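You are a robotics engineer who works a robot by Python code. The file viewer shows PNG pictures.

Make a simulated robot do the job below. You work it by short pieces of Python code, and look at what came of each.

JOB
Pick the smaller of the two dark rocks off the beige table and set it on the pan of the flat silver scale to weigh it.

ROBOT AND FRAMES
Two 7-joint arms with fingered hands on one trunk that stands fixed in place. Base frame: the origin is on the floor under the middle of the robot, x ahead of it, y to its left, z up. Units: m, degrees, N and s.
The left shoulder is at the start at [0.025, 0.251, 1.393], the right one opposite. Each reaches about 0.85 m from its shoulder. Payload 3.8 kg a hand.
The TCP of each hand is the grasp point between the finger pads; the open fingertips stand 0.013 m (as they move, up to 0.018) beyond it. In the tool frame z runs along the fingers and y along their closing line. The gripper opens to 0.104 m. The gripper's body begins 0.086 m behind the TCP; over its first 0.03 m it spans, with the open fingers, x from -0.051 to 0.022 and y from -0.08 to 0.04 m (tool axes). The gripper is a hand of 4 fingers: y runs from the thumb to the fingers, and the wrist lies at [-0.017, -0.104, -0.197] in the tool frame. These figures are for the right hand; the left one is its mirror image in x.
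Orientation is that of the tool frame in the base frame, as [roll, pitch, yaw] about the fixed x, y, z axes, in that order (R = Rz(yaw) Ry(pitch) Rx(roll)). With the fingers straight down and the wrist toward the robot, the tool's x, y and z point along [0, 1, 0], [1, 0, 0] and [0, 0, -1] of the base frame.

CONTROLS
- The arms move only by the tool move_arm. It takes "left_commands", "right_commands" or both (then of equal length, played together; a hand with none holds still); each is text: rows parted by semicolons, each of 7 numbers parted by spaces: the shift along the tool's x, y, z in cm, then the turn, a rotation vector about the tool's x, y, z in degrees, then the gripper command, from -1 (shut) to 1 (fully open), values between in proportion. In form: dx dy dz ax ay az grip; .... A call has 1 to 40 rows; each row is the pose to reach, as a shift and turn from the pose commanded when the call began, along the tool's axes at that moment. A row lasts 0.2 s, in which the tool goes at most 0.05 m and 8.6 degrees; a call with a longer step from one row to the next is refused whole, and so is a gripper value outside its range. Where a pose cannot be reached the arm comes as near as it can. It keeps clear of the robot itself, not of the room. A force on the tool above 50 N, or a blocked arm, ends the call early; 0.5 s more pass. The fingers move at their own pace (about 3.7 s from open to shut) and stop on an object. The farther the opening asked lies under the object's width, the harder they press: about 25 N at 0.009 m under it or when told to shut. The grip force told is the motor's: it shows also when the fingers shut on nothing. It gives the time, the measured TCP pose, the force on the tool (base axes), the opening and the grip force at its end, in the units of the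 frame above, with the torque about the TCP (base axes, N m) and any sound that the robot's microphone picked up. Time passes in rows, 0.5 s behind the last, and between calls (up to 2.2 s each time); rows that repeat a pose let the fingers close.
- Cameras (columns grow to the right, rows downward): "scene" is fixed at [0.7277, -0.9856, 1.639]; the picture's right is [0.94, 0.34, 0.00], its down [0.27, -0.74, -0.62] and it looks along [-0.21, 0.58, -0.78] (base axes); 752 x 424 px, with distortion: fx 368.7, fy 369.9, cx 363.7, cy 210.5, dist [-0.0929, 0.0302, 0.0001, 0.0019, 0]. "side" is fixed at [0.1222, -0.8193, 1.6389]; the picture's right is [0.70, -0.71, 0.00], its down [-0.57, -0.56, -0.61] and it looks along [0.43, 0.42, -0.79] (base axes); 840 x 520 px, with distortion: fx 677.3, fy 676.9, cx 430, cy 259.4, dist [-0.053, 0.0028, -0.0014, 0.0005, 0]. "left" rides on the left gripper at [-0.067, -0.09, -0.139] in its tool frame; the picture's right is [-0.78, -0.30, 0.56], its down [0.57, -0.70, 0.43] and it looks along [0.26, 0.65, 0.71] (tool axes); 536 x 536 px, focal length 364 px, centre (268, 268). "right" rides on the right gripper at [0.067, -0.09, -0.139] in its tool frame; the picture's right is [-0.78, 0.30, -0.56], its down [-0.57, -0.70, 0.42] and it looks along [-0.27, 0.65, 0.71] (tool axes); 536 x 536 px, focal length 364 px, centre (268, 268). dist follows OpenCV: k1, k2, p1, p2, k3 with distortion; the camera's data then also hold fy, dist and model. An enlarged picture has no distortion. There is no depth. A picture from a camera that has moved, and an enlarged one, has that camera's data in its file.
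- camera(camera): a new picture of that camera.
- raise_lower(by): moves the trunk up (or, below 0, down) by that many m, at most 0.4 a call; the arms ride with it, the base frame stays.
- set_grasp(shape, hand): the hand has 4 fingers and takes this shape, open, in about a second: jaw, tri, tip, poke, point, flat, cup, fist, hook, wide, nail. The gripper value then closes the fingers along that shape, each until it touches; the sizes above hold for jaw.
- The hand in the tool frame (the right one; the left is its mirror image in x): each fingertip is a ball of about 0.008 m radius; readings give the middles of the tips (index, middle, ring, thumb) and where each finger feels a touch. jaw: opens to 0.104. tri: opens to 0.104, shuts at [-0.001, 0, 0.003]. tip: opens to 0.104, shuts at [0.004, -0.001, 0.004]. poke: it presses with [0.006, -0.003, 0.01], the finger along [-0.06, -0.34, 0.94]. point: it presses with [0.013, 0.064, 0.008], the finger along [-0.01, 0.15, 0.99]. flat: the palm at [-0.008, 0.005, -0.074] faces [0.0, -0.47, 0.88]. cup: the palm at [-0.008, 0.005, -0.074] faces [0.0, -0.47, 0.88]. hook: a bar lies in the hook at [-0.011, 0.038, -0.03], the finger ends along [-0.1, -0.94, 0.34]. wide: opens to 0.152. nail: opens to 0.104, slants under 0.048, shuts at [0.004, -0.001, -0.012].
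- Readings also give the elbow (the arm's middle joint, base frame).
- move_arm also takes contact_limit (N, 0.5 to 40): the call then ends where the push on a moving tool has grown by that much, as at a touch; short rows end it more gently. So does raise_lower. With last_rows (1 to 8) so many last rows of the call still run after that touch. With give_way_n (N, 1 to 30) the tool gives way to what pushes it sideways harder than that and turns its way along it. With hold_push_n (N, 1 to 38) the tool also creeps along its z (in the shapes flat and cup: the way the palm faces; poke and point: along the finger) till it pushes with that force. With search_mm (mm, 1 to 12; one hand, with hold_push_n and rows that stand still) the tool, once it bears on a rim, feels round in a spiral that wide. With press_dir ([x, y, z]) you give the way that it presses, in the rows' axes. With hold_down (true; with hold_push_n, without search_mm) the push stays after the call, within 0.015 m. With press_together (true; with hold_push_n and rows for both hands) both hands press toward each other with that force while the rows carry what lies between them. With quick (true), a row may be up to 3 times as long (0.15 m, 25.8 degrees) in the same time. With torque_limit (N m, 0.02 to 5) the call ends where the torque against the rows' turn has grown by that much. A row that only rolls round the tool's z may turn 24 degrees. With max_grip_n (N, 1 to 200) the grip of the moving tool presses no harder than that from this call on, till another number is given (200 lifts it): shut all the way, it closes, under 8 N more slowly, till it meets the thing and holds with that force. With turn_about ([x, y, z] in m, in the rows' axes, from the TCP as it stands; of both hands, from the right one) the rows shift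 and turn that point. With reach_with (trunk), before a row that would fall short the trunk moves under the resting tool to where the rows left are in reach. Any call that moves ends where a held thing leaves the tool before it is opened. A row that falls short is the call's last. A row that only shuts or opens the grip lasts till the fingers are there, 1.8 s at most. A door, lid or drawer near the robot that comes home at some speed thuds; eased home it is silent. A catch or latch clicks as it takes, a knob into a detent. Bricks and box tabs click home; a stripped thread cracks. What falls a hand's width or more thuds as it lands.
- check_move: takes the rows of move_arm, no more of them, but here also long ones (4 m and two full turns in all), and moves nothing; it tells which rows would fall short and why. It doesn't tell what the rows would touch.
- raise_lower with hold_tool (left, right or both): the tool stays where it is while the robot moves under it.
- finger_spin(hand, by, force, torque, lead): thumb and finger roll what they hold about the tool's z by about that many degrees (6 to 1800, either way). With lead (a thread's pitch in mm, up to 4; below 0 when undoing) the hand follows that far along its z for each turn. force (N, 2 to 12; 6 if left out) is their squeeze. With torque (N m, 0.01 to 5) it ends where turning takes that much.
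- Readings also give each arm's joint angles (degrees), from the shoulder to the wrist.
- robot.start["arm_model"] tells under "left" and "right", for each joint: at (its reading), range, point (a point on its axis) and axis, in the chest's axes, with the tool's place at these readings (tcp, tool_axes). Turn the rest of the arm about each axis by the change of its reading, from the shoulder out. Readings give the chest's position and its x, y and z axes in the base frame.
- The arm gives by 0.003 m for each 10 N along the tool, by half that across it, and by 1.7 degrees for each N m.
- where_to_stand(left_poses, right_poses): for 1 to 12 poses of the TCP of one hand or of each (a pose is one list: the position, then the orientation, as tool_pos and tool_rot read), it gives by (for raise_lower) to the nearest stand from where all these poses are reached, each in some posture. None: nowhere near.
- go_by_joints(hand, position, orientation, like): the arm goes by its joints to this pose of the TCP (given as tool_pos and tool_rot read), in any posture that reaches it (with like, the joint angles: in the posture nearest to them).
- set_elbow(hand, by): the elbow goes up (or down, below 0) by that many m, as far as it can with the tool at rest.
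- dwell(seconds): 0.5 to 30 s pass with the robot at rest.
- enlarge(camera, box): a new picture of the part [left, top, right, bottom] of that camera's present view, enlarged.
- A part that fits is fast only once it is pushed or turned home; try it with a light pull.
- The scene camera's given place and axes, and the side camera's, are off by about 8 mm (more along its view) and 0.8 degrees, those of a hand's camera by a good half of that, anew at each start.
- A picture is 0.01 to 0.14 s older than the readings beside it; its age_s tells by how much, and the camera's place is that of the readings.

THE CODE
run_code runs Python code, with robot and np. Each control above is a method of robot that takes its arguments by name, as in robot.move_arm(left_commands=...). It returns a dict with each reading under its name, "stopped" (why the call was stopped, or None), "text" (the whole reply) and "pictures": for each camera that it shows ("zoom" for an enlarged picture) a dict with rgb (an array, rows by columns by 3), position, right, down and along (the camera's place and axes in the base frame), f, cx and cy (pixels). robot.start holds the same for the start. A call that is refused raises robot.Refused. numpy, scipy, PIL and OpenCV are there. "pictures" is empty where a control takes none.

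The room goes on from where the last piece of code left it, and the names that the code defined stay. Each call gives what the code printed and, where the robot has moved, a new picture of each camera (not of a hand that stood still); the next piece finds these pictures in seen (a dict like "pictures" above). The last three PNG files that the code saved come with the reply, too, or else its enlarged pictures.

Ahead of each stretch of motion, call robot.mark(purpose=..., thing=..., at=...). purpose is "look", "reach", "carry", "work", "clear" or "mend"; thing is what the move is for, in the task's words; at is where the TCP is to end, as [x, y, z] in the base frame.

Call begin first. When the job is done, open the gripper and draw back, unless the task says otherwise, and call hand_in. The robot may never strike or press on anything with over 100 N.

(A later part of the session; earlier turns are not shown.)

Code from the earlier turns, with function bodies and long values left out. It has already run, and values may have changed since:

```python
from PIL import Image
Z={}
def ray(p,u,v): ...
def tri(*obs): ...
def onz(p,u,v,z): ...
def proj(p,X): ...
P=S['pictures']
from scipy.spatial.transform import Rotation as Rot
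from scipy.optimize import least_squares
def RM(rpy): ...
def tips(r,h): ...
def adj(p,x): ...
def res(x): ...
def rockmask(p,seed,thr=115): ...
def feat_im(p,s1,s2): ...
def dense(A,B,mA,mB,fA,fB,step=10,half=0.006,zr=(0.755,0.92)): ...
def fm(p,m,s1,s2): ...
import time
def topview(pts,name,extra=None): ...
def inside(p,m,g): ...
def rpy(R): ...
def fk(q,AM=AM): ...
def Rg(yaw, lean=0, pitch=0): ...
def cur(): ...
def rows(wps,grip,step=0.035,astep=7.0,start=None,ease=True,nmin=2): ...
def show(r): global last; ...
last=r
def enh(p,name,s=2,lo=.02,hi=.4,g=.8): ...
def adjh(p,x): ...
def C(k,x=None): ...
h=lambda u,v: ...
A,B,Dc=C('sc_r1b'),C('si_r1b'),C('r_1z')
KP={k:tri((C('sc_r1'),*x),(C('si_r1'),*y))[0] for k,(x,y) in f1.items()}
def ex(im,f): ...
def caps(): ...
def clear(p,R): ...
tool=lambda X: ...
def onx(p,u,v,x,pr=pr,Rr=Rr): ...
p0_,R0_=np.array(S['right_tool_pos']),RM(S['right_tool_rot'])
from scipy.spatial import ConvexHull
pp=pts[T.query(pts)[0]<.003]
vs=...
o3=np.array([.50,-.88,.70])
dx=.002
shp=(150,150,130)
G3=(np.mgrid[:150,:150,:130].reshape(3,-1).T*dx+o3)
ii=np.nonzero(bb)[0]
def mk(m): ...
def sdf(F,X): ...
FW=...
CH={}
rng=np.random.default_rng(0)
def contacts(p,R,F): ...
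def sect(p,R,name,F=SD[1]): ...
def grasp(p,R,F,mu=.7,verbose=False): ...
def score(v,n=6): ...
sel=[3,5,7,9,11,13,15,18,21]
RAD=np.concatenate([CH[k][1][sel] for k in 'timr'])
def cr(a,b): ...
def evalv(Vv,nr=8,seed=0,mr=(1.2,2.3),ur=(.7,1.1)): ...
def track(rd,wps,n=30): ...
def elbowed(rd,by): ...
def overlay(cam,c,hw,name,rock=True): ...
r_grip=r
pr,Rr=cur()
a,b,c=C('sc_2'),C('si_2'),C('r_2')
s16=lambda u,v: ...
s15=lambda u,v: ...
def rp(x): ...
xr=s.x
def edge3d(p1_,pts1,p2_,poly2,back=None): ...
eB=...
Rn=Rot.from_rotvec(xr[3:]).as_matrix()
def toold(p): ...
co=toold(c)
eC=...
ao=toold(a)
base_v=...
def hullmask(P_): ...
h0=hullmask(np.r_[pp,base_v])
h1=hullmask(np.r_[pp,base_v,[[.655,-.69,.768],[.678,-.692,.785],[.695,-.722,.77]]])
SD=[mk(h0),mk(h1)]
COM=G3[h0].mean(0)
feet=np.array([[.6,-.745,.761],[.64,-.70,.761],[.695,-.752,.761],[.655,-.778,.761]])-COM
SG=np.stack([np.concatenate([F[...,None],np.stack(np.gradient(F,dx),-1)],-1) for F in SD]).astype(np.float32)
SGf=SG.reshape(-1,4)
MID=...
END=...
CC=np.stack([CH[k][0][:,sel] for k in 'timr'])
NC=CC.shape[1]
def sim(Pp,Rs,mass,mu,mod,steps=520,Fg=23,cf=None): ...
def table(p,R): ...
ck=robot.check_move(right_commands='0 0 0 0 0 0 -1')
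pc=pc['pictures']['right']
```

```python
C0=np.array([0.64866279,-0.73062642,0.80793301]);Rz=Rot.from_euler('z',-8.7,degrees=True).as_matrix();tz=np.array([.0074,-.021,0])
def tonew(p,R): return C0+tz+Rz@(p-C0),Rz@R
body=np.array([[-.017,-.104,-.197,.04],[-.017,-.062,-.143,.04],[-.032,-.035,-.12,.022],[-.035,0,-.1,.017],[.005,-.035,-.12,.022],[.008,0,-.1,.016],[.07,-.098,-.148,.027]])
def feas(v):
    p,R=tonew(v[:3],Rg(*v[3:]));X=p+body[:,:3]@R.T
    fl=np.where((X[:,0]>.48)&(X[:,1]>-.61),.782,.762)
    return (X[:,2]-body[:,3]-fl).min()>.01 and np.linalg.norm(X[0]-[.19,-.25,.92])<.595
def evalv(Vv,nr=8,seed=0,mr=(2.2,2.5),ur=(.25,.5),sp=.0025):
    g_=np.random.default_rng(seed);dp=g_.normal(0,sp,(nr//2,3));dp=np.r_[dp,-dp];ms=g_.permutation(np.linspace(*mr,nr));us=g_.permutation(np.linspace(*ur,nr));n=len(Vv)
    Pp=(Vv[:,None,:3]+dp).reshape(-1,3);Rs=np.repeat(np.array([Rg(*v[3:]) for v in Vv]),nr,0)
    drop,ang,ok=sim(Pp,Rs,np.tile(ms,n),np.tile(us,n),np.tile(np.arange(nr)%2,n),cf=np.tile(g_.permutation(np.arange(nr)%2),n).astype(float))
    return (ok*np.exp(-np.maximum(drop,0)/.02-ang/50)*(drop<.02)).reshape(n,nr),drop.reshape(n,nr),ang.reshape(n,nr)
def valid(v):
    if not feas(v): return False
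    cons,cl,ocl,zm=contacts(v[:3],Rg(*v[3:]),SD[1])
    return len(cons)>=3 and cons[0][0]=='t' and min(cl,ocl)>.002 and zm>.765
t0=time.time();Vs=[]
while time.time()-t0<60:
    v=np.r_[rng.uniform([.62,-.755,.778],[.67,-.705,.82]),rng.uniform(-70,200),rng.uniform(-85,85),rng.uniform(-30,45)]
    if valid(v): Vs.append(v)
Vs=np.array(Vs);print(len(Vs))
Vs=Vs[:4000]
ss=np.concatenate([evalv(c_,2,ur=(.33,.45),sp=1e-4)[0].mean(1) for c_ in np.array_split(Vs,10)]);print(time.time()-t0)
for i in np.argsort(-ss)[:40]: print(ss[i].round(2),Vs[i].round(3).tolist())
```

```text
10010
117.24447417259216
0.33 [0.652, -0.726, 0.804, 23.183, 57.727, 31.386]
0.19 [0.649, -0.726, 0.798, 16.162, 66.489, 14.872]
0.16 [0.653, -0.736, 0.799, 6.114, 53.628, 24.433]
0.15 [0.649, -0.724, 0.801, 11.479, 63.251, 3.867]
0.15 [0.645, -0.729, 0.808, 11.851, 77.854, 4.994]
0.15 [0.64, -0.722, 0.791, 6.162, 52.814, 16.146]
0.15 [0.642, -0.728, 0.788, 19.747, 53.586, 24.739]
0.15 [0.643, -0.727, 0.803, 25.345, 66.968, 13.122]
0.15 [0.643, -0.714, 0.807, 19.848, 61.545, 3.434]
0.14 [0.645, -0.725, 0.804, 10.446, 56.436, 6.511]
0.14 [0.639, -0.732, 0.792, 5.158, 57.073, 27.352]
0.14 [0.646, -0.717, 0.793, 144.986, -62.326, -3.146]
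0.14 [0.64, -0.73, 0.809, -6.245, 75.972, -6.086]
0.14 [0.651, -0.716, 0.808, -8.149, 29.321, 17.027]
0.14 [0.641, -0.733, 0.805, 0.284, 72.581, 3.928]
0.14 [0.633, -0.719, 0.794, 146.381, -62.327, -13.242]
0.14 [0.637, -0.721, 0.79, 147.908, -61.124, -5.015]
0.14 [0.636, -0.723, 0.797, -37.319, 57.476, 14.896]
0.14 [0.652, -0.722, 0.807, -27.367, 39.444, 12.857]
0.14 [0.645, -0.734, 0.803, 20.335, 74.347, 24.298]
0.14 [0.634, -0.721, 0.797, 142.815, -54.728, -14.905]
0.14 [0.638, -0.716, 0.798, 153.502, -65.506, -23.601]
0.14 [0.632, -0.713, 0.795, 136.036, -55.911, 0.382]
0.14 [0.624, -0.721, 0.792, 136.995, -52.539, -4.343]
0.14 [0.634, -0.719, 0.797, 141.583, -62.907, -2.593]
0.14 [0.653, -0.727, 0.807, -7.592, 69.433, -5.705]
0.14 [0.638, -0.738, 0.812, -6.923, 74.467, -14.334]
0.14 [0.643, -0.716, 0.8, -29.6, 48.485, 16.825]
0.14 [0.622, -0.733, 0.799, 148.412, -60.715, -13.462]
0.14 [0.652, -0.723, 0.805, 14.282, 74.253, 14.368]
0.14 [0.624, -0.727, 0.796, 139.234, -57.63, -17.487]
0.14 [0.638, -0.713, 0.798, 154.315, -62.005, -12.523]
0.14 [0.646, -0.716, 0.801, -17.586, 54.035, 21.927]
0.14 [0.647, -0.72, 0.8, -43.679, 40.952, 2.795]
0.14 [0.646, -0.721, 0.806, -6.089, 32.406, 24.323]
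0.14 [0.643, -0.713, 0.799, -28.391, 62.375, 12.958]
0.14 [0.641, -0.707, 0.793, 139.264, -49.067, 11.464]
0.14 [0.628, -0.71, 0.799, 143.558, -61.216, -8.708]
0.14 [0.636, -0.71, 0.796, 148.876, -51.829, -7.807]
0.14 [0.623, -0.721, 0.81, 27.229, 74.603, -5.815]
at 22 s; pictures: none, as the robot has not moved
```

```python
top=Vs[np.argsort(-ss)[[0,1,2,5,11,15,17,27]]]
s,dr,an=evalv(np.r_[top,[[.6526,-.7282,.8076,14,55.2,23.6]]],4,ur=(.33,.8),sp=1e-4)
print(s.round(2));print(dr.round(3));print(an.round())
print(np.sort(ss)[::-1][[0,10,50,100,200,400,800]])
for v in top[[0,4,6]]:
    print(v.round(3));grasp(v[:3],Rg(*v[3:]),SD[0],verbose=True);table(v[:3],Rg(*v[3:]))
```

```text
[[0.   0.85 0.7  0.86]
 [0.   0.86 0.27 0.87]
 [0.   0.72 0.33 0.8 ]
 [0.   0.31 0.3  0.31]
 [0.   0.28 0.28 0.38]
 [0.   0.28 0.28 0.29]
 [0.   0.27 0.28 0.28]
 [0.   0.27 0.28 0.27]
 [0.   0.85 0.7  0.86]]
[[0.027 0.003 0.005 0.002]
 [0.026 0.002 0.018 0.002]
 [0.024 0.004 0.013 0.003]
 [0.03  0.013 0.014 0.012]
 [0.022 0.016 0.018 0.012]
 [0.022 0.017 0.017 0.015]
 [0.021 0.017 0.017 0.016]
 [0.021 0.017 0.016 0.015]
 [0.028 0.003 0.005 0.003]]
[[15.  2.  5.  2.]
 [12.  2. 20.  2.]
 [10.  6. 23.  4.]
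 [ 2. 26. 25. 27.]
 [14. 23. 19. 18.]
 [14. 23. 21. 26.]
 [17. 23. 21. 25.]
 [17. 24. 23. 28.]
 [10.  1.  4.  1.]]
[0.3326858  0.14244099 0.13531603 0.13167513 0.         0.
 0.        ]
[ 0.652 -0.726  0.804 23.183 57.727 31.386]
  t [ 0.646 -0.678  0.794] [-0.02  1.   -0.09] 2.6 [ 0.    -0.058 -0.001]
  i [ 0.611 -0.76   0.848] [-0.51 -0.5   0.7 ] 0.9 [ 0.014  0.076 -0.011]
  m [ 0.636 -0.79   0.815] [ 0.12 -0.93  0.35] 3.0 [-0.01   0.074 -0.006]
  r [ 0.622 -0.787  0.801] [-0.44 -0.85 -0.29] 2.6 [-0.035  0.067 -0.005]
held of 4; mu [0.3, 0.4, 0.5, 0.6, 0.7, 0.8, 1.0] ok 1.0
0.8 [4 4 4 4 4 4 4]
1.2 [2 4 4 4 4 4 4]
1.7 [0 3 4 4 4 4 4]
2.3 [0 0 4 4 4 4 4]
2.8 [0 0 2 4 4 4 4]
[  0.646  -0.717   0.793 144.986 -62.326  -3.146]
  t [ 0.585 -0.723  0.817] [-0.9  -0.33  0.27] 1.1 [ 0.    -0.076 -0.01 ]
  i [ 0.649 -0.678  0.795] [ 0.25  0.93 -0.29] 1.7 [0.011 0.042 0.005]
  m [ 0.676 -0.691  0.804] [ 0.51  0.72 -0.47] 3.0 [-0.011  0.047  0.002]
  r [ 0.683 -0.695  0.82 ] [0.68 0.69 0.23] 3.0 [-0.034  0.047  0.001]
held of 4; mu [0.3, 0.4, 0.5, 0.6, 0.7, 0.8, 1.0] ok 1.0
0.8 [0 4 4 4 4 4 4]
1.2 [0 0 4 4 4 4 4]
1.7 [0 0 0 4 4 4 4]
2.3 [0 0 0 0 0 4 4]
2.8 [0 0 0 0 0 0 4]
[  0.636  -0.723   0.797 -37.319  57.476  14.896]
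  t [ 0.659 -0.675  0.81 ] [ 0.32  0.86 -0.39] 1.9 [ 0.    -0.06  -0.002]
  i [ 0.6   -0.753  0.818] [-0.86 -0.48  0.16] 2.6 [ 0.012  0.058 -0.   ]
  m [ 0.595 -0.752  0.795] [-0.85 -0.51  0.15] 3.0 [-0.011  0.057 -0.   ]
  r [ 0.587 -0.742  0.775] [-0.88 -0.45  0.15] 3.0 [-0.034  0.054 -0.001]
held of 4; mu [0.3, 0.4, 0.5, 0.6, 0.7, 0.8, 1.0] ok 1.0
0.8 [0 0 1 4 4 4 4]
1.2 [0 0 0 0 4 4 4]
1.7 [0 0 0 0 0 2 4]
2.3 [0 0 0 0 0 0 2]
2.8 [0 0 0 0 0 0 0]
at 22 s; pictures: none, as the robot has not moved
```

```python
def cem(m,s_,its=6,n=60,nr=10,ur=(.33,.62),seed=0):
    cov=np.diag(s_**2);m=np.array(m,float)
    for it in range(its):
        Vv=[];k=0
        while len(Vv)<n and k<4000:
            v=rng.multivariate_normal(m,cov);k+=1
            if valid(v): Vv.append(v)
        Vv=np.array(Vv);ss=evalv(Vv,nr,seed=seed+it,ur=ur)[0].mean(1);e=np.argsort(-ss)[:12]
        d=Vv[e]-m;m=Vv[e].mean(0);cov=d.T@d/12+np.diag((s_*.15)**2)
    return m
s_=np.array([.007,.005,.006,12,10,9]);t0=time.time();opt=[np.array([.6526,-.7282,.8076,14,55.2,23.6])]
for m in [[.652,-.726,.802,22,58,28],[.648,-.726,.8,14,70,10],[.648,-.724,.8,20,35,22],[.651,-.726,.818,-32,32,22],[.637,-.726,.814,165,-56,-21],[.64,-.73,.81,185,-65,-25]]:
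    opt.append(cem(m,s_))
sc_=evalv(np.array(opt),40,seed=99,ur=(.33,.62))[0].mean(1);print(time.time()-t0)
for v,s in zip(opt,sc_): print('==',s.round(2),v.round(4).tolist());print(grasp(v[:3],Rg(*v[3:]),SD[0],verbose=True))
```

```text
143.67820715904236
== 0.29 [0.6526, -0.7282, 0.8076, 14.0, 55.2, 23.6]
  t [ 0.651 -0.676  0.801] [-0.08  0.97 -0.23] 2.7 [ 0.    -0.062 -0.003]
  i [ 0.613 -0.76   0.85 ] [-0.34 -0.54  0.77] 0.9 [ 0.013  0.069 -0.007]
  m [ 0.636 -0.79   0.815] [ 0.12 -0.94  0.31] 3.0 [-0.011  0.071 -0.004]
  r [ 0.622 -0.788  0.801] [-0.44 -0.85 -0.29] 2.7 [-0.035  0.066 -0.005]
(28.04715186877495, np.float64(0.0084), np.float64(0.0066), np.float64(0.7862))
== 0.6 [0.6519, -0.7265, 0.7985, 15.1064, 66.5353, 23.9992]
  t [ 0.647 -0.678  0.795] [ 0.06  0.99 -0.13] 2.6 [ 0.    -0.058 -0.001]
  i [ 0.62  -0.778  0.83 ] [-0.39 -0.75  0.54] 1.7 [ 0.014  0.076 -0.011]
  m [ 0.626 -0.79   0.807] [-0.06 -1.   -0.06] 2.6 [-0.01   0.074 -0.006]
  r [ 0.631 -0.784  0.78 ] [-0.33 -0.89 -0.31] 3.0 [-0.035  0.063 -0.003]
(36.843585059076545, np.float64(0.0032), np.float64(0.0052), np.float64(0.7697))
== 0.58 [0.6508, -0.7271, 0.7986, 10.2848, 66.5116, 21.4168]
  t [ 0.649 -0.677  0.796] [ 0.05  0.98 -0.18] 2.6 [ 0.    -0.059 -0.002]
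  i [ 0.62  -0.78   0.828] [-0.44 -0.74  0.51] 1.9 [ 0.014  0.075 -0.01 ]
  m [ 0.625 -0.79   0.805] [-0.16 -0.98 -0.15] 2.7 [-0.01   0.074 -0.006]
  r [ 0.628 -0.782  0.779] [-0.37 -0.87 -0.32] 3.0 [-0.035  0.061 -0.002]
(36.198071361794945, np.float64(0.0036), np.float64(0.0066), np.float64(0.7684))
== 0.56 [0.65, -0.7264, 0.7985, 5.0753, 62.5032, 14.68]
  t [ 0.648 -0.677  0.799] [-0.08  0.99 -0.14] 2.6 [ 0.    -0.058 -0.001]
  i [ 0.62  -0.779  0.829] [-0.41 -0.74  0.53] 1.7 [ 0.014  0.075 -0.01 ]
  m [ 0.626 -0.79   0.804] [-0.16 -0.97 -0.17] 2.7 [-0.01   0.074 -0.006]
  r [ 0.626 -0.781  0.778] [-0.36 -0.88 -0.31] 3.0 [-0.035  0.062 -0.003]
(36.39821250325626, np.float64(0.005), np.float64(0.0053), np.float64(0.768))
== 0.17 [0.6426, -0.7254, 0.8018, -15.0367, 44.4527, 23.3795]
  t [ 0.656 -0.676  0.805] [ 0.34  0.87 -0.35] 2.1 [ 0.    -0.058 -0.001]
  i [ 0.609 -0.76   0.846] [-0.77 -0.53  0.34] 1.9 [ 0.014  0.072 -0.009]
  m [ 0.609 -0.769  0.812] [-0.84 -0.52  0.13] 3.0 [-0.011  0.063 -0.002]
  r [ 0.599 -0.758  0.792] [-0.84 -0.53  0.13] 3.0 [-0.034  0.053 -0.   ]
(8.253860130042352, np.float64(0.0058), np.float64(0.0089), np.float64(0.7772))
== 0.13 [0.6295, -0.7255, 0.8009, 152.4196, -57.1519, -21.0381]
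  t [ 0.601 -0.758  0.809] [-0.84 -0.52  0.14] 3.0 [ 0.    -0.052  0.001]
  i [ 0.649 -0.678  0.793] [ 0.36  0.86 -0.37] 2.0 [ 0.012  0.058 -0.   ]
  m [ 0.673 -0.69   0.802] [ 0.54  0.71 -0.45] 3.0 [-0.011  0.063 -0.002]
  r [ 0.683 -0.695  0.818] [0.68 0.7  0.23] 3.0 [-0.035  0.062 -0.003]
(22.00673406479318, np.float64(0.0056), np.float64(0.0114), np.float64(0.7715))
== 0.13 [0.6263, -0.732, 0.7986, 151.6664, -63.9901, -24.2146]
  t [ 0.601 -0.758  0.805] [-0.84 -0.53  0.13] 3.0 [ 0.    -0.045  0.002]
  i [ 0.647 -0.678  0.792] [ 0.3   0.88 -0.35] 1.7 [ 0.013  0.064 -0.004]
  m [ 0.677 -0.694  0.8  ] [ 0.51  0.73 -0.45] 3.0 [-0.011  0.07  -0.003]
  r [ 0.683 -0.697  0.819] [0.67 0.7  0.24] 3.0 [-0.036  0.069 -0.007]
(25.045332678641607, np.float64(0.0037), np.float64(0.0093), np.float64(0.7679))
at 22 s; pictures: none, as the robot has not moved
```

```python
m=cem([.6513,-.7268,.7983,11,66,21],np.array([.003,.003,.002,7,4,6]),its=5,n=70,nr=14,seed=20)
cand=np.array([m,opt[1],opt[2],opt[3],[.652,-.727,.798,12,66,21],[.654,-.727,.798,12,66,21],[.652,-.727,.796,12,66,21],[.653,-.727,.80,12,70,20]])
sc_=evalv(cand,60,seed=98,ur=(.33,.62),sp=.002)[0].mean(1)
for v,s in zip(cand,sc_):
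    p,R=tonew(v[:3],Rg(*v[3:]));print(s.round(2),v.round(4).tolist(),np.round(contacts(v[:3],Rg(*v[3:]),SD[0])[1:],4),((p+body[:,:3]@R.T)[:,2]-body[:,3]).round(3),(p+R@body[0,:3]).round(3))
Image.fromarray(np.vstack([sect(v[:3],Rg(*v[3:]),'',SD[0]) for v in cand[[0,4]]])).save('s.png')
```

```text
0.7 [0.6514, -0.7259, 0.7986, 9.0406, 69.1187, 18.2461] [0.0036 0.0053 0.7659] [0.798 0.784 0.783 0.783 0.818 0.824 0.876] [ 0.508 -0.588  0.838]
0.62 [0.6519, -0.7265, 0.7985, 15.1064, 66.5353, 23.9992] [0.0032 0.0052 0.7697] [0.798 0.785 0.785 0.786 0.819 0.826 0.874] [ 0.508 -0.589  0.838]
0.63 [0.6508, -0.7271, 0.7986, 10.2848, 66.5116, 21.4168] [0.0036 0.0066 0.7684] [0.801 0.787 0.787 0.787 0.821 0.827 0.876] [ 0.514 -0.584  0.841]
0.59 [0.65, -0.7264, 0.7985, 5.0753, 62.5032, 14.68] [0.005  0.0053 0.768 ] [0.819 0.8   0.798 0.795 0.83  0.834 0.888] [ 0.514 -0.588  0.859]
0.64 [0.652, -0.727, 0.798, 12.0, 66.0, 21.0] [0.0031 0.005  0.7681] [0.802 0.788 0.787 0.787 0.821 0.827 0.877] [ 0.51  -0.589  0.842]
0.62 [0.654, -0.727, 0.798, 12.0, 66.0, 21.0] [0.0015 0.0033 0.7683] [0.802 0.788 0.787 0.787 0.821 0.827 0.877] [ 0.512 -0.59   0.842]
0.64 [0.652, -0.727, 0.796, 12.0, 66.0, 21.0] [0.0025 0.0047 0.766 ] [0.8   0.786 0.785 0.785 0.819 0.825 0.875] [ 0.51  -0.589  0.84 ]
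0.64 [0.653, -0.727, 0.8, 12.0, 70.0, 20.0] [0.0035 0.0058 0.7674] [0.795 0.783 0.782 0.782 0.817 0.824 0.875] [ 0.505 -0.592  0.835]
at 22 s; pictures: s.png
```

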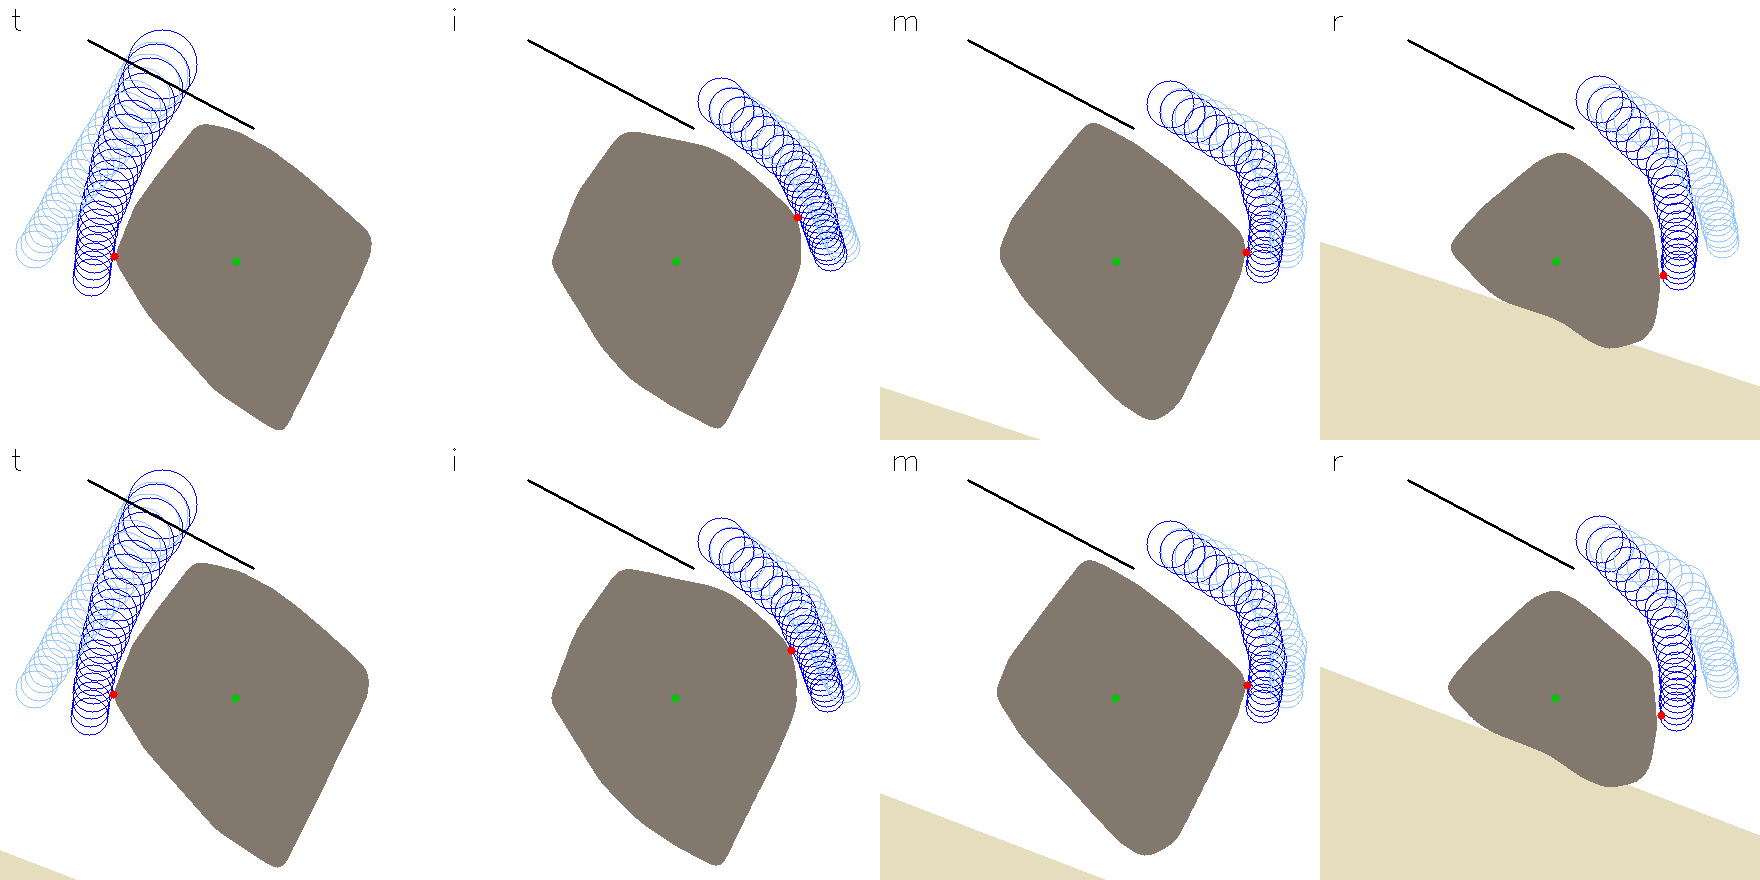

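```python
v2=np.array([.652,-.7265,.7988,10,67.5,20]);pg2,RG2=tonew(v2[:3],Rg(*v2[3:]));print(pg2,rpy(RG2))
def get_cmd():
    k='right fingertips at the last pose, as now bent (base frame)'
    f=lambda d:np.array(robot.check_move(right_commands='%f %f %f 0 0 0 1'%tuple(d))[k]).mean(0)
    a=[(f(e*20),f(-e*20)) for e in np.eye(3)]
    M=np.array([(x-y)/.4 for x,y in a]).T;u_,_,vt=np.linalg.svd(M);R=u_@vt
    return np.mean(a,axis=(0,1))-R@np.mean(last['right_fingertips'],0),R
robot.mark(purpose='mend',thing='the smaller dark rock',at=[float(v) for v in pg2])
r=robot.move_arm(right_commands='0 0 0 0 0 0 1; 0 0 0 0 0 0 1');show(r)
pc_,Rc_=get_cmd();print(pc_,rpy(Rc_))
Z['sc_3']=robot.enlarge(camera='scene',box=[320,305,420,405])['pictures']['zoom']
Z['si_3']=robot.enlarge(camera='side',box=[600,315,740,445])['pictures']['zoom']
enh(Z['sc_3'],'a.png',hi=.6,s=1.6);enh(Z['si_3'],'b.png',hi=.6,s=1.5)
```

```text
[ 0.65998577 -0.74805227  0.7988    ] [160.  -67.5   1.3]
stopped None
clock 25.2
right_tool_pos [0.6526, -0.729, 0.846]
right_tool_rot [155.5, -55.6, 14.8]
right_wrist_force [0.7, 0.2, -0.4]
right_moment [-0.03, -0.02, -0.01]
right_width 0.1518
right_finger_force 0.1
right_fingertips [[0.0148, 0.0823, -0.0143], [-0.0109, 0.0828, -0.0134], [-0.0365, 0.0836, -0.0173], [-0.0001, -0.0845, -0.0139]]
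right_joint angles [34.7, 65.6, -9.8, 81.8, 1.2, -52.2, 127.0]
right_elbow [0.1937, -0.545, 0.8865]
left_tool_pos [0.3648, -0.0704, 0.6463]
left_elbow [0.2024, 0.1799, 0.7026]
chest position [0.1028, -0.0024, 1.0125]
chest axes [[0.9634, 0.0006, -0.268], [0.0, 1.0, 0.0021], [0.268, -0.002, 0.9634]]
trunk travel left (down, up) [-0.163, 0.593]
+ left_mean force [0.03, 0.0, 0.12]
+ right_mean force [0.22, 0.75, 1.22]
+ right joints allow a turn about the tool's z of [120.0, -130.0]
[ 0.65240563 -0.72944009  0.8351133 ] [156.48457202 -55.02760625  13.69311823]
at 25 s; pictures: scene, right, side, a.png, b.png
```

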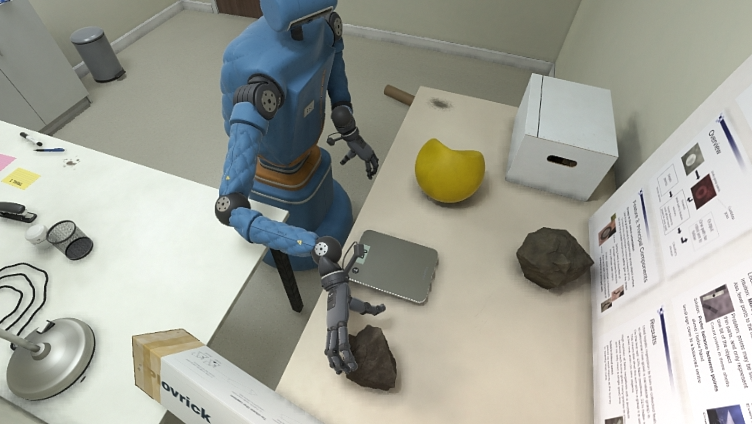

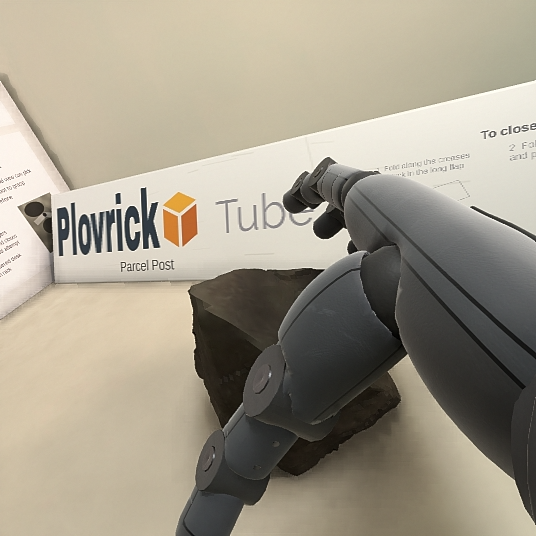

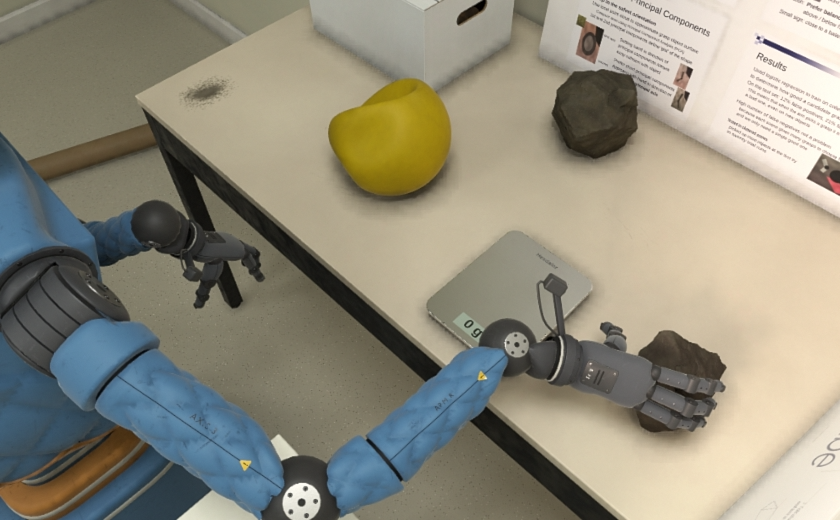

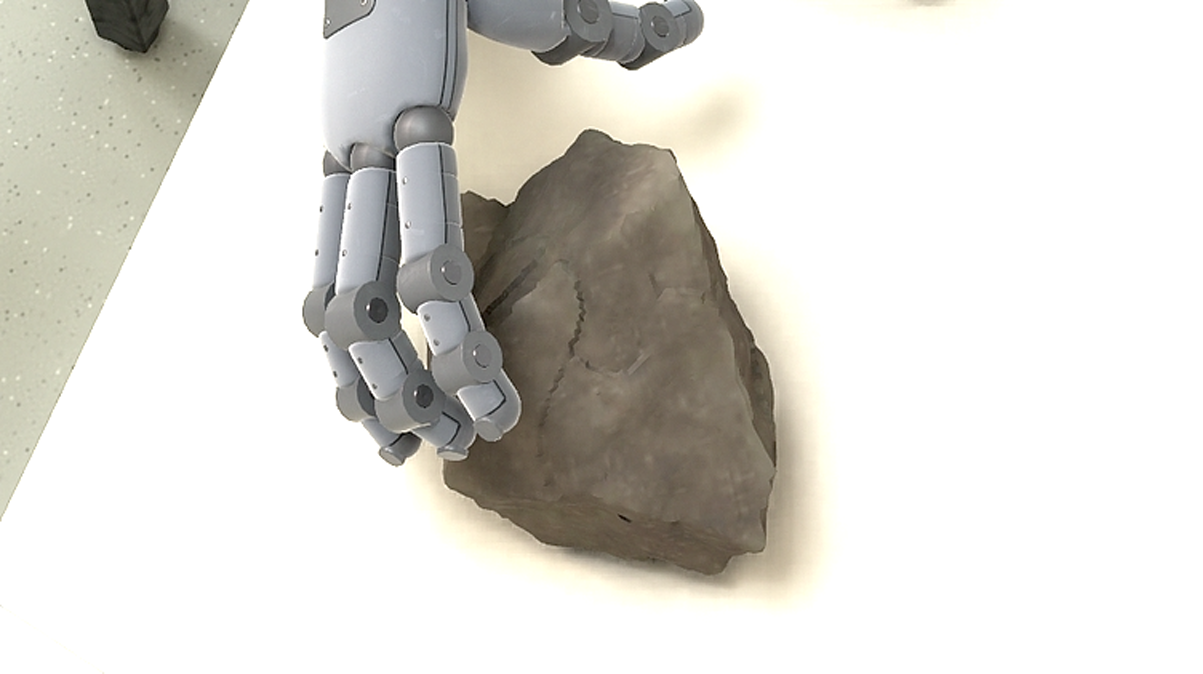

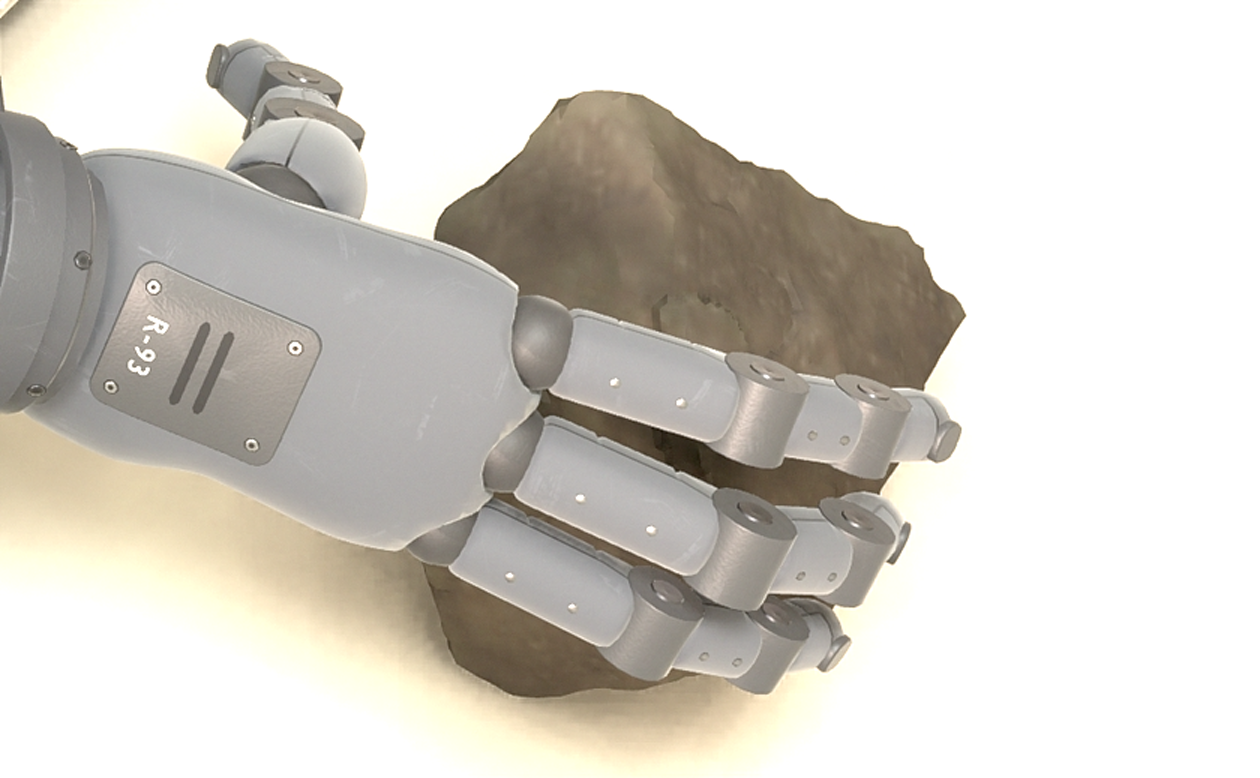

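```python
a,b=C('sc_3'),C('si_3')
obs=[(KP['cornerR'],a,s16(763,550)),(KP['cornerR'],b,s15(966,314)),(KP['corner'],a,s16(445,482)),(KP['topL'],a,s16(591,130)),
(np.array([.642,-.6855,.8785]),b,s15(561,121)),(np.array([.6485,-.7737,.8318]),a,s16(541,455)),(np.array([.6508,-.7474,.8515]),a,s16(587,365)),(np.array([.6308,-.7267,.8649]),b,s15(656,308))]
def rp(x): 
    R=Rot.from_rotvec(x[3:]).as_matrix();return np.concatenate([proj(p,C0+x[:3]+R@(X-C0))[0]-uv for X,p,uv in obs])
s=least_squares(rp,xr,loss='soft_l1',f_scale=2);print(s.x[:3],np.degrees(s.x[3:]),s.fun.round(1))
tz=np.r_[s.x[:2],0];Rz=Rot.from_euler('z',s.x[5]).as_matrix()
pg2,RG2=tonew(v2[:3],Rg(*v2[3:]));print(pg2,rpy(RG2))
def told(p,R): return Rz.T@(p-C0-tz)+C0,Rz.T@R
def poses(cmd,start):
    p0,R0=start;W=np.array([[float(x) for x in r_.split()] for r_ in cmd.split(';')])
    return [(p0+R0@w[:3]/100,R0@Rot.from_rotvec(w[3:6],degrees=True).as_matrix()) for w in W]
pb2=pg2-RG2[:,2]*.012+[0,-.002,0]
Rm=Rc_@Rot.from_rotvec(Rot.from_matrix(Rc_.T@RG2).as_rotvec()*.45).as_matrix()
cmd=rows([([.648,-.749,.83],Rm),(pb2,RG2)],1,step=.008,astep=3,start=(pc_,Rc_))
for p,R in poses(cmd,(pc_,Rc_)): print(p.round(3),np.round(contacts(*told(p,R),SD[1])[1:3],4),np.round(contacts(*told(p+[0,0,.011],R),SD[1])[1:3],4))
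for t in [.33,.66,1]: print(np.round(contacts(*told(pb2+(pg2-pb2)*t,RG2),SD[1])[1:],4))
RP=Rot.from_euler('z',25,degrees=True).as_matrix()@RG2
track(last,[(pg2,RG2),(pg2+[0,0,.045],RG2),([.65,-.49,.845],RP),([.65,-.49,.818],RP),([.55,-.5,.88],RP)],n=10)
```

```text
[ 0.00645766 -0.02279562 -0.00010656] [ 0.02195022 -0.24512646 -8.52341403] [-1.3  0.6 -0.6 -0.5  1.3  1.7  0.1  1.3  0.  -1.6 -0.7 -0.4 -0.9 -0.7
 -0.2  0.4]
[ 0.65903239 -0.74983581  0.7988    ] [160.         -67.5          1.47658597]
[ 0.651 -0.736  0.835] [0.0298 0.0133] [0.0358 0.0185]
[ 0.65  -0.742  0.834] [0.0299 0.0177] [0.0357 0.0194]
[ 0.649 -0.748  0.832] [0.0291 0.015 ] [0.0346 0.0152]
[ 0.648 -0.749  0.828] [0.0273 0.0137] [0.0325 0.014 ]
[ 0.647 -0.75   0.822] [0.0241 0.0133] [0.029  0.0134]
[ 0.648 -0.751  0.816] [0.0205 0.0135] [0.0252 0.0131]
[ 0.648 -0.75   0.809] [0.0169 0.0132] [0.0211 0.0141]
[ 0.649 -0.748  0.803] [0.0136 0.0109] [0.0178 0.0128]
[0.0099 0.0097 0.7703]
[0.0064 0.0081 0.7691]
[0.003  0.0056 0.7678]
[ 38.  53.  -8.  70. -18. -48. 144.] elbow [ 0.224 -0.505  0.838] wrist [ 0.511 -0.588  0.84 ]
[ 40.  56.  -7.  74. -12. -52. 139.] elbow [ 0.222 -0.516  0.854] wrist [ 0.511 -0.588  0.885]
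[ 23.  56.  -9. 115. -10. -64. 138.] elbow [ 0.174 -0.514  0.828] wrist [ 0.447 -0.406  0.886]
[ 21.  54. -10. 113. -14. -61. 141.] elbow [ 0.169 -0.507  0.817] wrist [ 0.447 -0.406  0.859]
[-11.  61.  23. 135.  -4. -67. 141.] elbow [ 0.08  -0.539  0.868] wrist [ 0.347 -0.416  0.921]
at 25 s; pictures: none, as the robot has not moved
```

```python
robot.mark(purpose='mend',thing='the smaller dark rock',at=[float(v) for v in pg2])
r=robot.move_arm(right_commands=cmd);show(r)
pc_,Rc_=get_cmd();print('cmd',pc_,rpy(Rc_),'aim',pb2)
overlay('scene',[.60,-.72,.81],75,'a.png',rock=False);overlay('side',[.60,-.72,.81],125,'b.png',rock=False)
```

```text
stopped None
clock 27.2
right_tool_pos [0.6487, -0.7478, 0.8012]
right_tool_rot [159.8, -67.6, 1.7]
right_wrist_force [0.2, -1.0, 0.9]
right_moment [-0.03, 0.0, 0.02]
right_width 0.1518
right_finger_force 0.0
right_fingertips [[0.0148, 0.0823, -0.0143], [-0.0109, 0.0828, -0.0134], [-0.0365, 0.0836, -0.0173], [-0.0001, -0.0845, -0.0139]]
right_joint angles [34.4, 54.9, -6.5, 74.1, -16.8, -50.6, 145.0]
right_elbow [0.2082, -0.5154, 0.8377]
left_tool_pos [0.3648, -0.0705, 0.6462]
left_elbow [0.2, 0.1793, 0.7054]
chest position [0.1026, -0.0023, 1.0133]
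chest axes [[0.9636, 0.0005, -0.2673], [0.0, 1.0, 0.002], [0.2673, -0.0019, 0.9636]]
trunk travel left (down, up) [-0.163, 0.593]
+ right joints allow a turn about the tool's z of [140.0, -60.0]
cmd [ 0.64859833 -0.7479897   0.80302235] [160.04106436 -67.50686811   1.49970446] aim [ 0.64851214 -0.74800139  0.80311526]
at 27 s; pictures: scene, right, side, a.png, b.png
```

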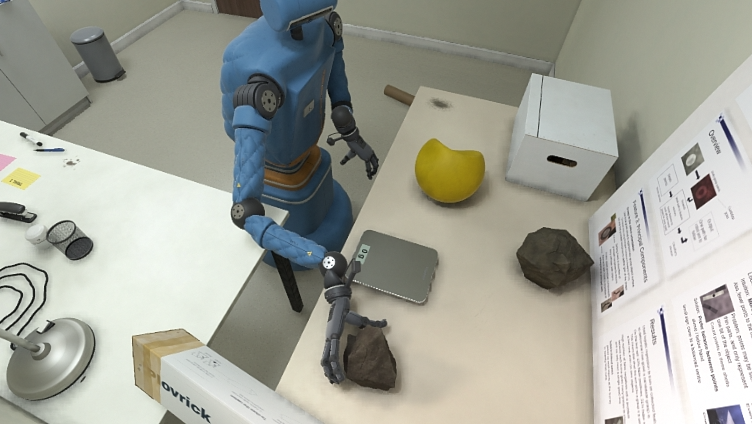

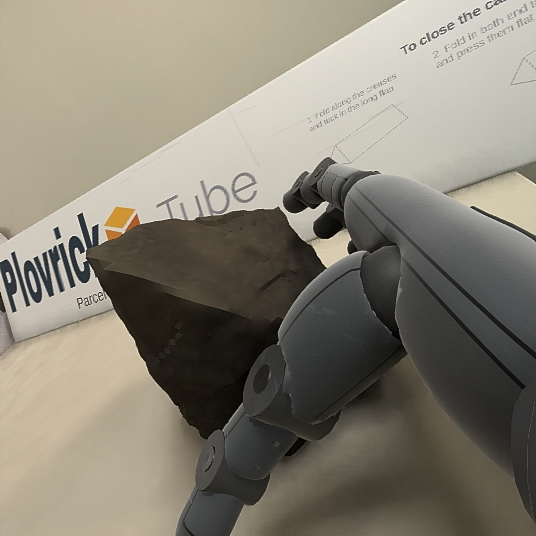

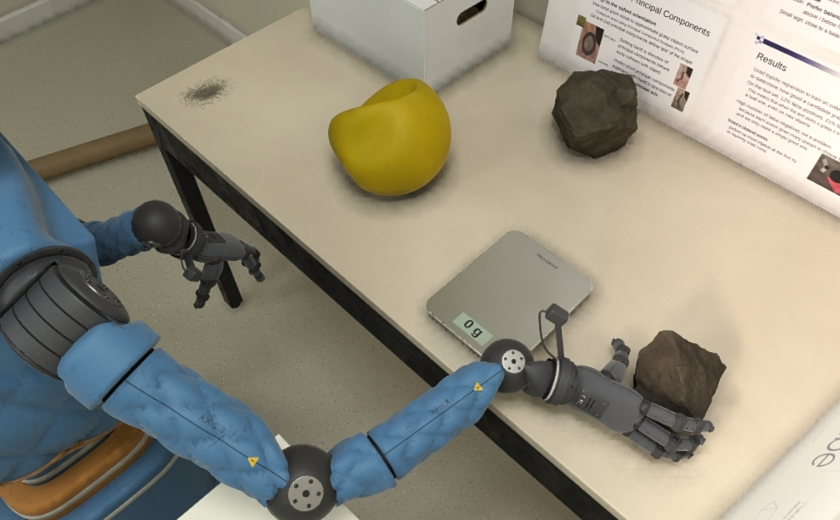

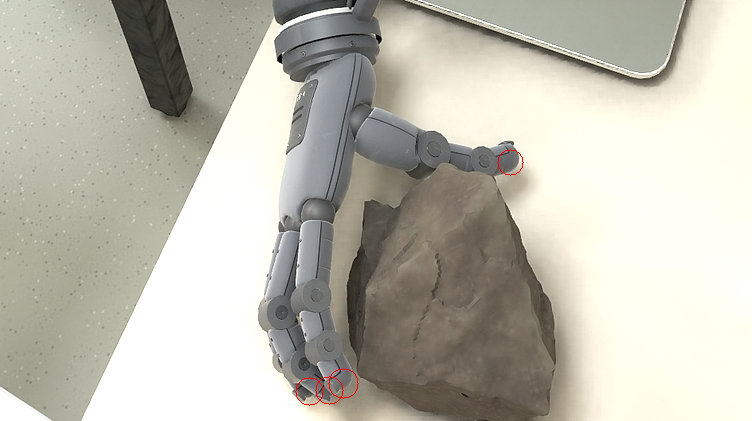

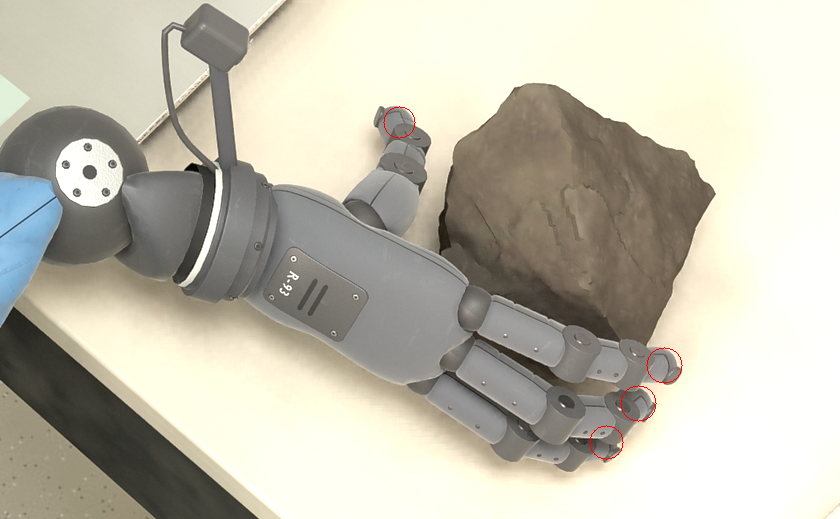

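```python
r=robot.move_arm(right_commands=rows([(pg2+[.003,0,.0005],RG2)],1,step=.004,ease=False,start=(pc_,Rc_)),contact_limit=4);show(r)
r=robot.move_arm(right_commands='0 0 0 0 0 0 -1; 0 0 0 0 0 0 -1');show(r);r_grip2=r
p,R=cur()
for t in r['right_touch']:
    if t is not None: print(told(p+R@t,R)[0].round(4))
overlay('scene',[.63,-.75,.81],65,'a.png',rock=False);overlay('side',[.63,-.75,.81],100,'b.png',rock=False)
```

```text
stopped None
clock 28.4
right_tool_pos [0.6625, -0.749, 0.7979]
right_tool_rot [159.8, -67.6, 1.7]
right_wrist_force [-0.4, -0.8, -0.9]
right_moment [0.0, 0.01, 0.02]
right_width 0.1518
right_finger_force 0.1
right_fingertips [[0.0148, 0.0823, -0.0143], [-0.0109, 0.0828, -0.0134], [-0.0365, 0.0836, -0.0173], [-0.0001, -0.0845, -0.0139]]
right_joint angles [38.2, 53.0, -8.0, 70.2, -18.4, -48.9, 144.3]
right_elbow [0.222, -0.5065, 0.8378]
left_tool_pos [0.3648, -0.0705, 0.6464]
left_elbow [0.2, 0.1793, 0.7054]
chest position [0.1026, -0.0023, 1.0133]
chest axes [[0.9636, 0.0005, -0.2673], [0.0, 1.0, 0.002], [0.2673, -0.0019, 0.9636]]
trunk travel left (down, up) [-0.163, 0.593]
+ right joints allow a turn about the tool's z of [130.0, -50.0]
stopped None
clock 30.9
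right_tool_pos [0.6606, -0.7522, 0.8005]
right_tool_rot [159.0, -67.6, 1.8]
right_wrist_force [-3.3, -6.2, 3.5]
right_moment [-0.11, 0.1, -0.07]
right_width 0.1211
right_finger_force 25.5
right_fingertips [[0.0132, 0.0642, -0.0012], [-0.0114, 0.0696, -0.0026], [-0.0342, 0.0616, -0.0012], [-0.0012, -0.0556, 0.0008]]
right_joint angles [38.3, 53.0, -7.9, 70.0, -18.9, -49.3, 144.3]
right_elbow [0.2235, -0.5077, 0.8409]
left_tool_pos [0.3646, -0.0708, 0.6464]
left_elbow [0.2, 0.1793, 0.7054]
chest position [0.1023, -0.0032, 1.0131]
chest axes [[0.9638, 0.0004, -0.2667], [0.0002, 1.0, 0.0024], [0.2667, -0.0023, 0.9638]]
trunk travel left (down, up) [-0.163, 0.593]
+ left_mean force [-0.08, 0.14, -0.11]
+ right_mean force [-1.36, -2.14, 0.77]
+ right_touch [[0.0101, 0.0549, -0.0255], [-0.0103, 0.0651, -0.0048], None, [-0.0018, -0.0491, -0.0034]]
+ right joints allow a turn about the tool's z of [130.0, -50.0]
[ 0.6257 -0.7766  0.8264]
[ 0.6353 -0.792   0.8016]
[ 0.6579 -0.68    0.7933]
at 31 s; pictures: scene, right, side, a.png, b.png
```

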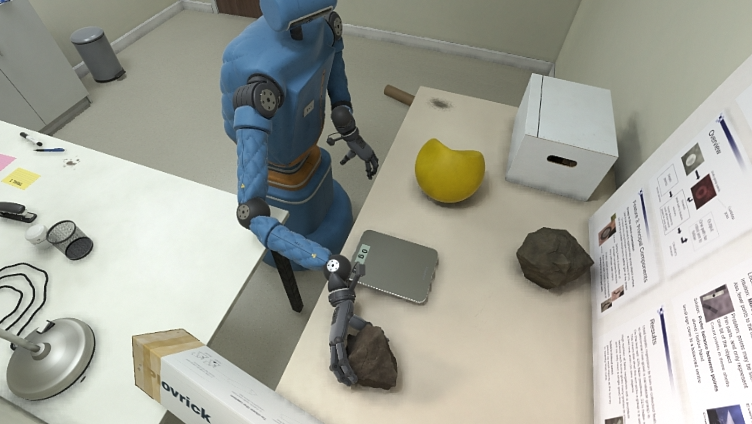

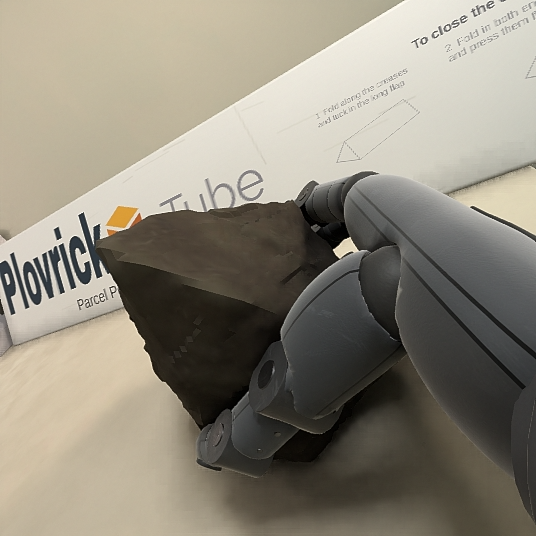

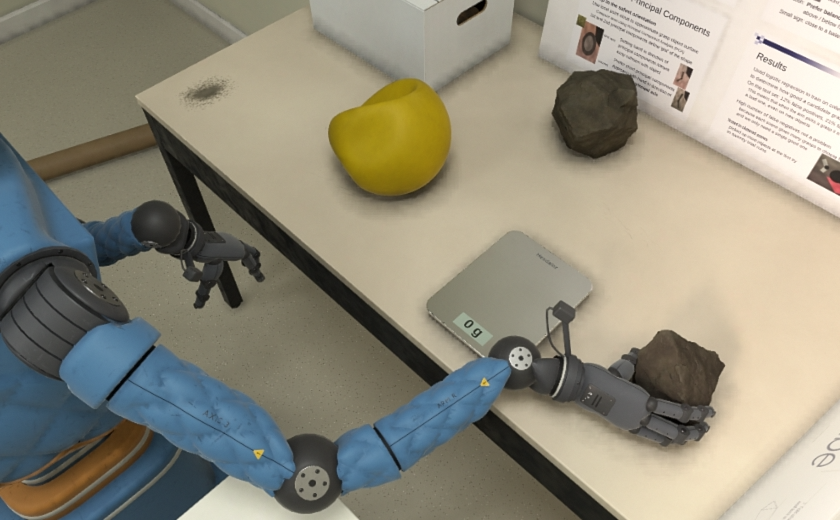

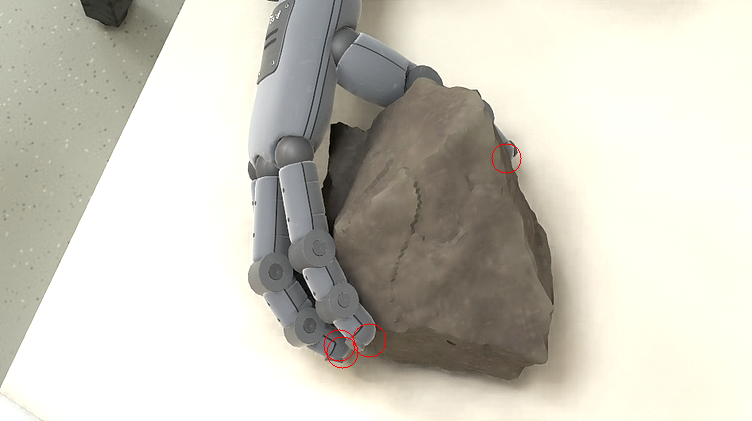

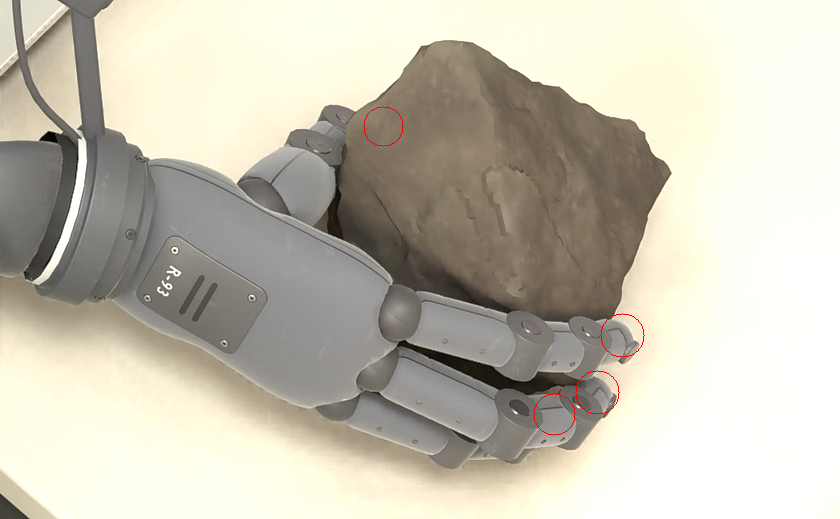

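```python
im_grip=seen['right']['rgb'].copy()
pc_,Rc_=get_cmd();pc_grip=pc_.copy();print(pc_)
robot.mark(purpose='carry',thing='the smaller dark rock',at=[.652,-.488,.818])
r=robot.move_arm(right_commands=rows([(pc_+[0,0,.018],Rc_)],-1,step=.004,start=(pc_,Rc_)));show(r)
overlay('scene',[.63,-.75,.82],65,'a.png',rock=False)
im=robot.camera(camera='right')['pictures']['right']['rgb']
Image.fromarray((np.clip(np.hstack([im_grip,im])/255*2,0,1)**.8*255).astype(np.uint8)).save('b.png')
```

```text
[ 0.66185395 -0.74994249  0.79946418]
stopped None
clock 33.1
right_tool_pos [0.662, -0.7492, 0.8166]
right_tool_rot [160.3, -67.7, 1.2]
right_wrist_force [0.8, 0.3, -18.1]
right_moment [0.01, -0.07, -0.01]
right_width 0.1035
right_finger_force 24.8
right_fingertips [[0.0131, 0.0626, -0.0005], [-0.0114, 0.0696, -0.0026], [-0.0342, 0.0616, -0.0012], [-0.0081, -0.0567, 0.001]]
right_joint angles [38.4, 54.3, -7.0, 72.9, -15.7, -51.0, 141.5]
right_elbow [0.2207, -0.5076, 0.8431]
left_tool_pos [0.3665, -0.0716, 0.6464]
left_elbow [0.2005, 0.1801, 0.7013]
chest position [0.1053, -0.0035, 1.0126]
chest axes [[0.9632, 0.001, -0.2689], [0.0, 1.0, 0.0039], [0.2689, -0.0038, 0.9632]]
trunk travel left (down, up) [-0.163, 0.593]
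+ right_touch [[0.01, 0.0538, -0.0254], [-0.0102, 0.0671, -0.0102], None, [-0.0064, -0.05, -0.01]]
+ right joints allow a turn about the tool's z of [130.0, -60.0]
at 33 s; pictures: scene, right, side, a.png, b.png
```

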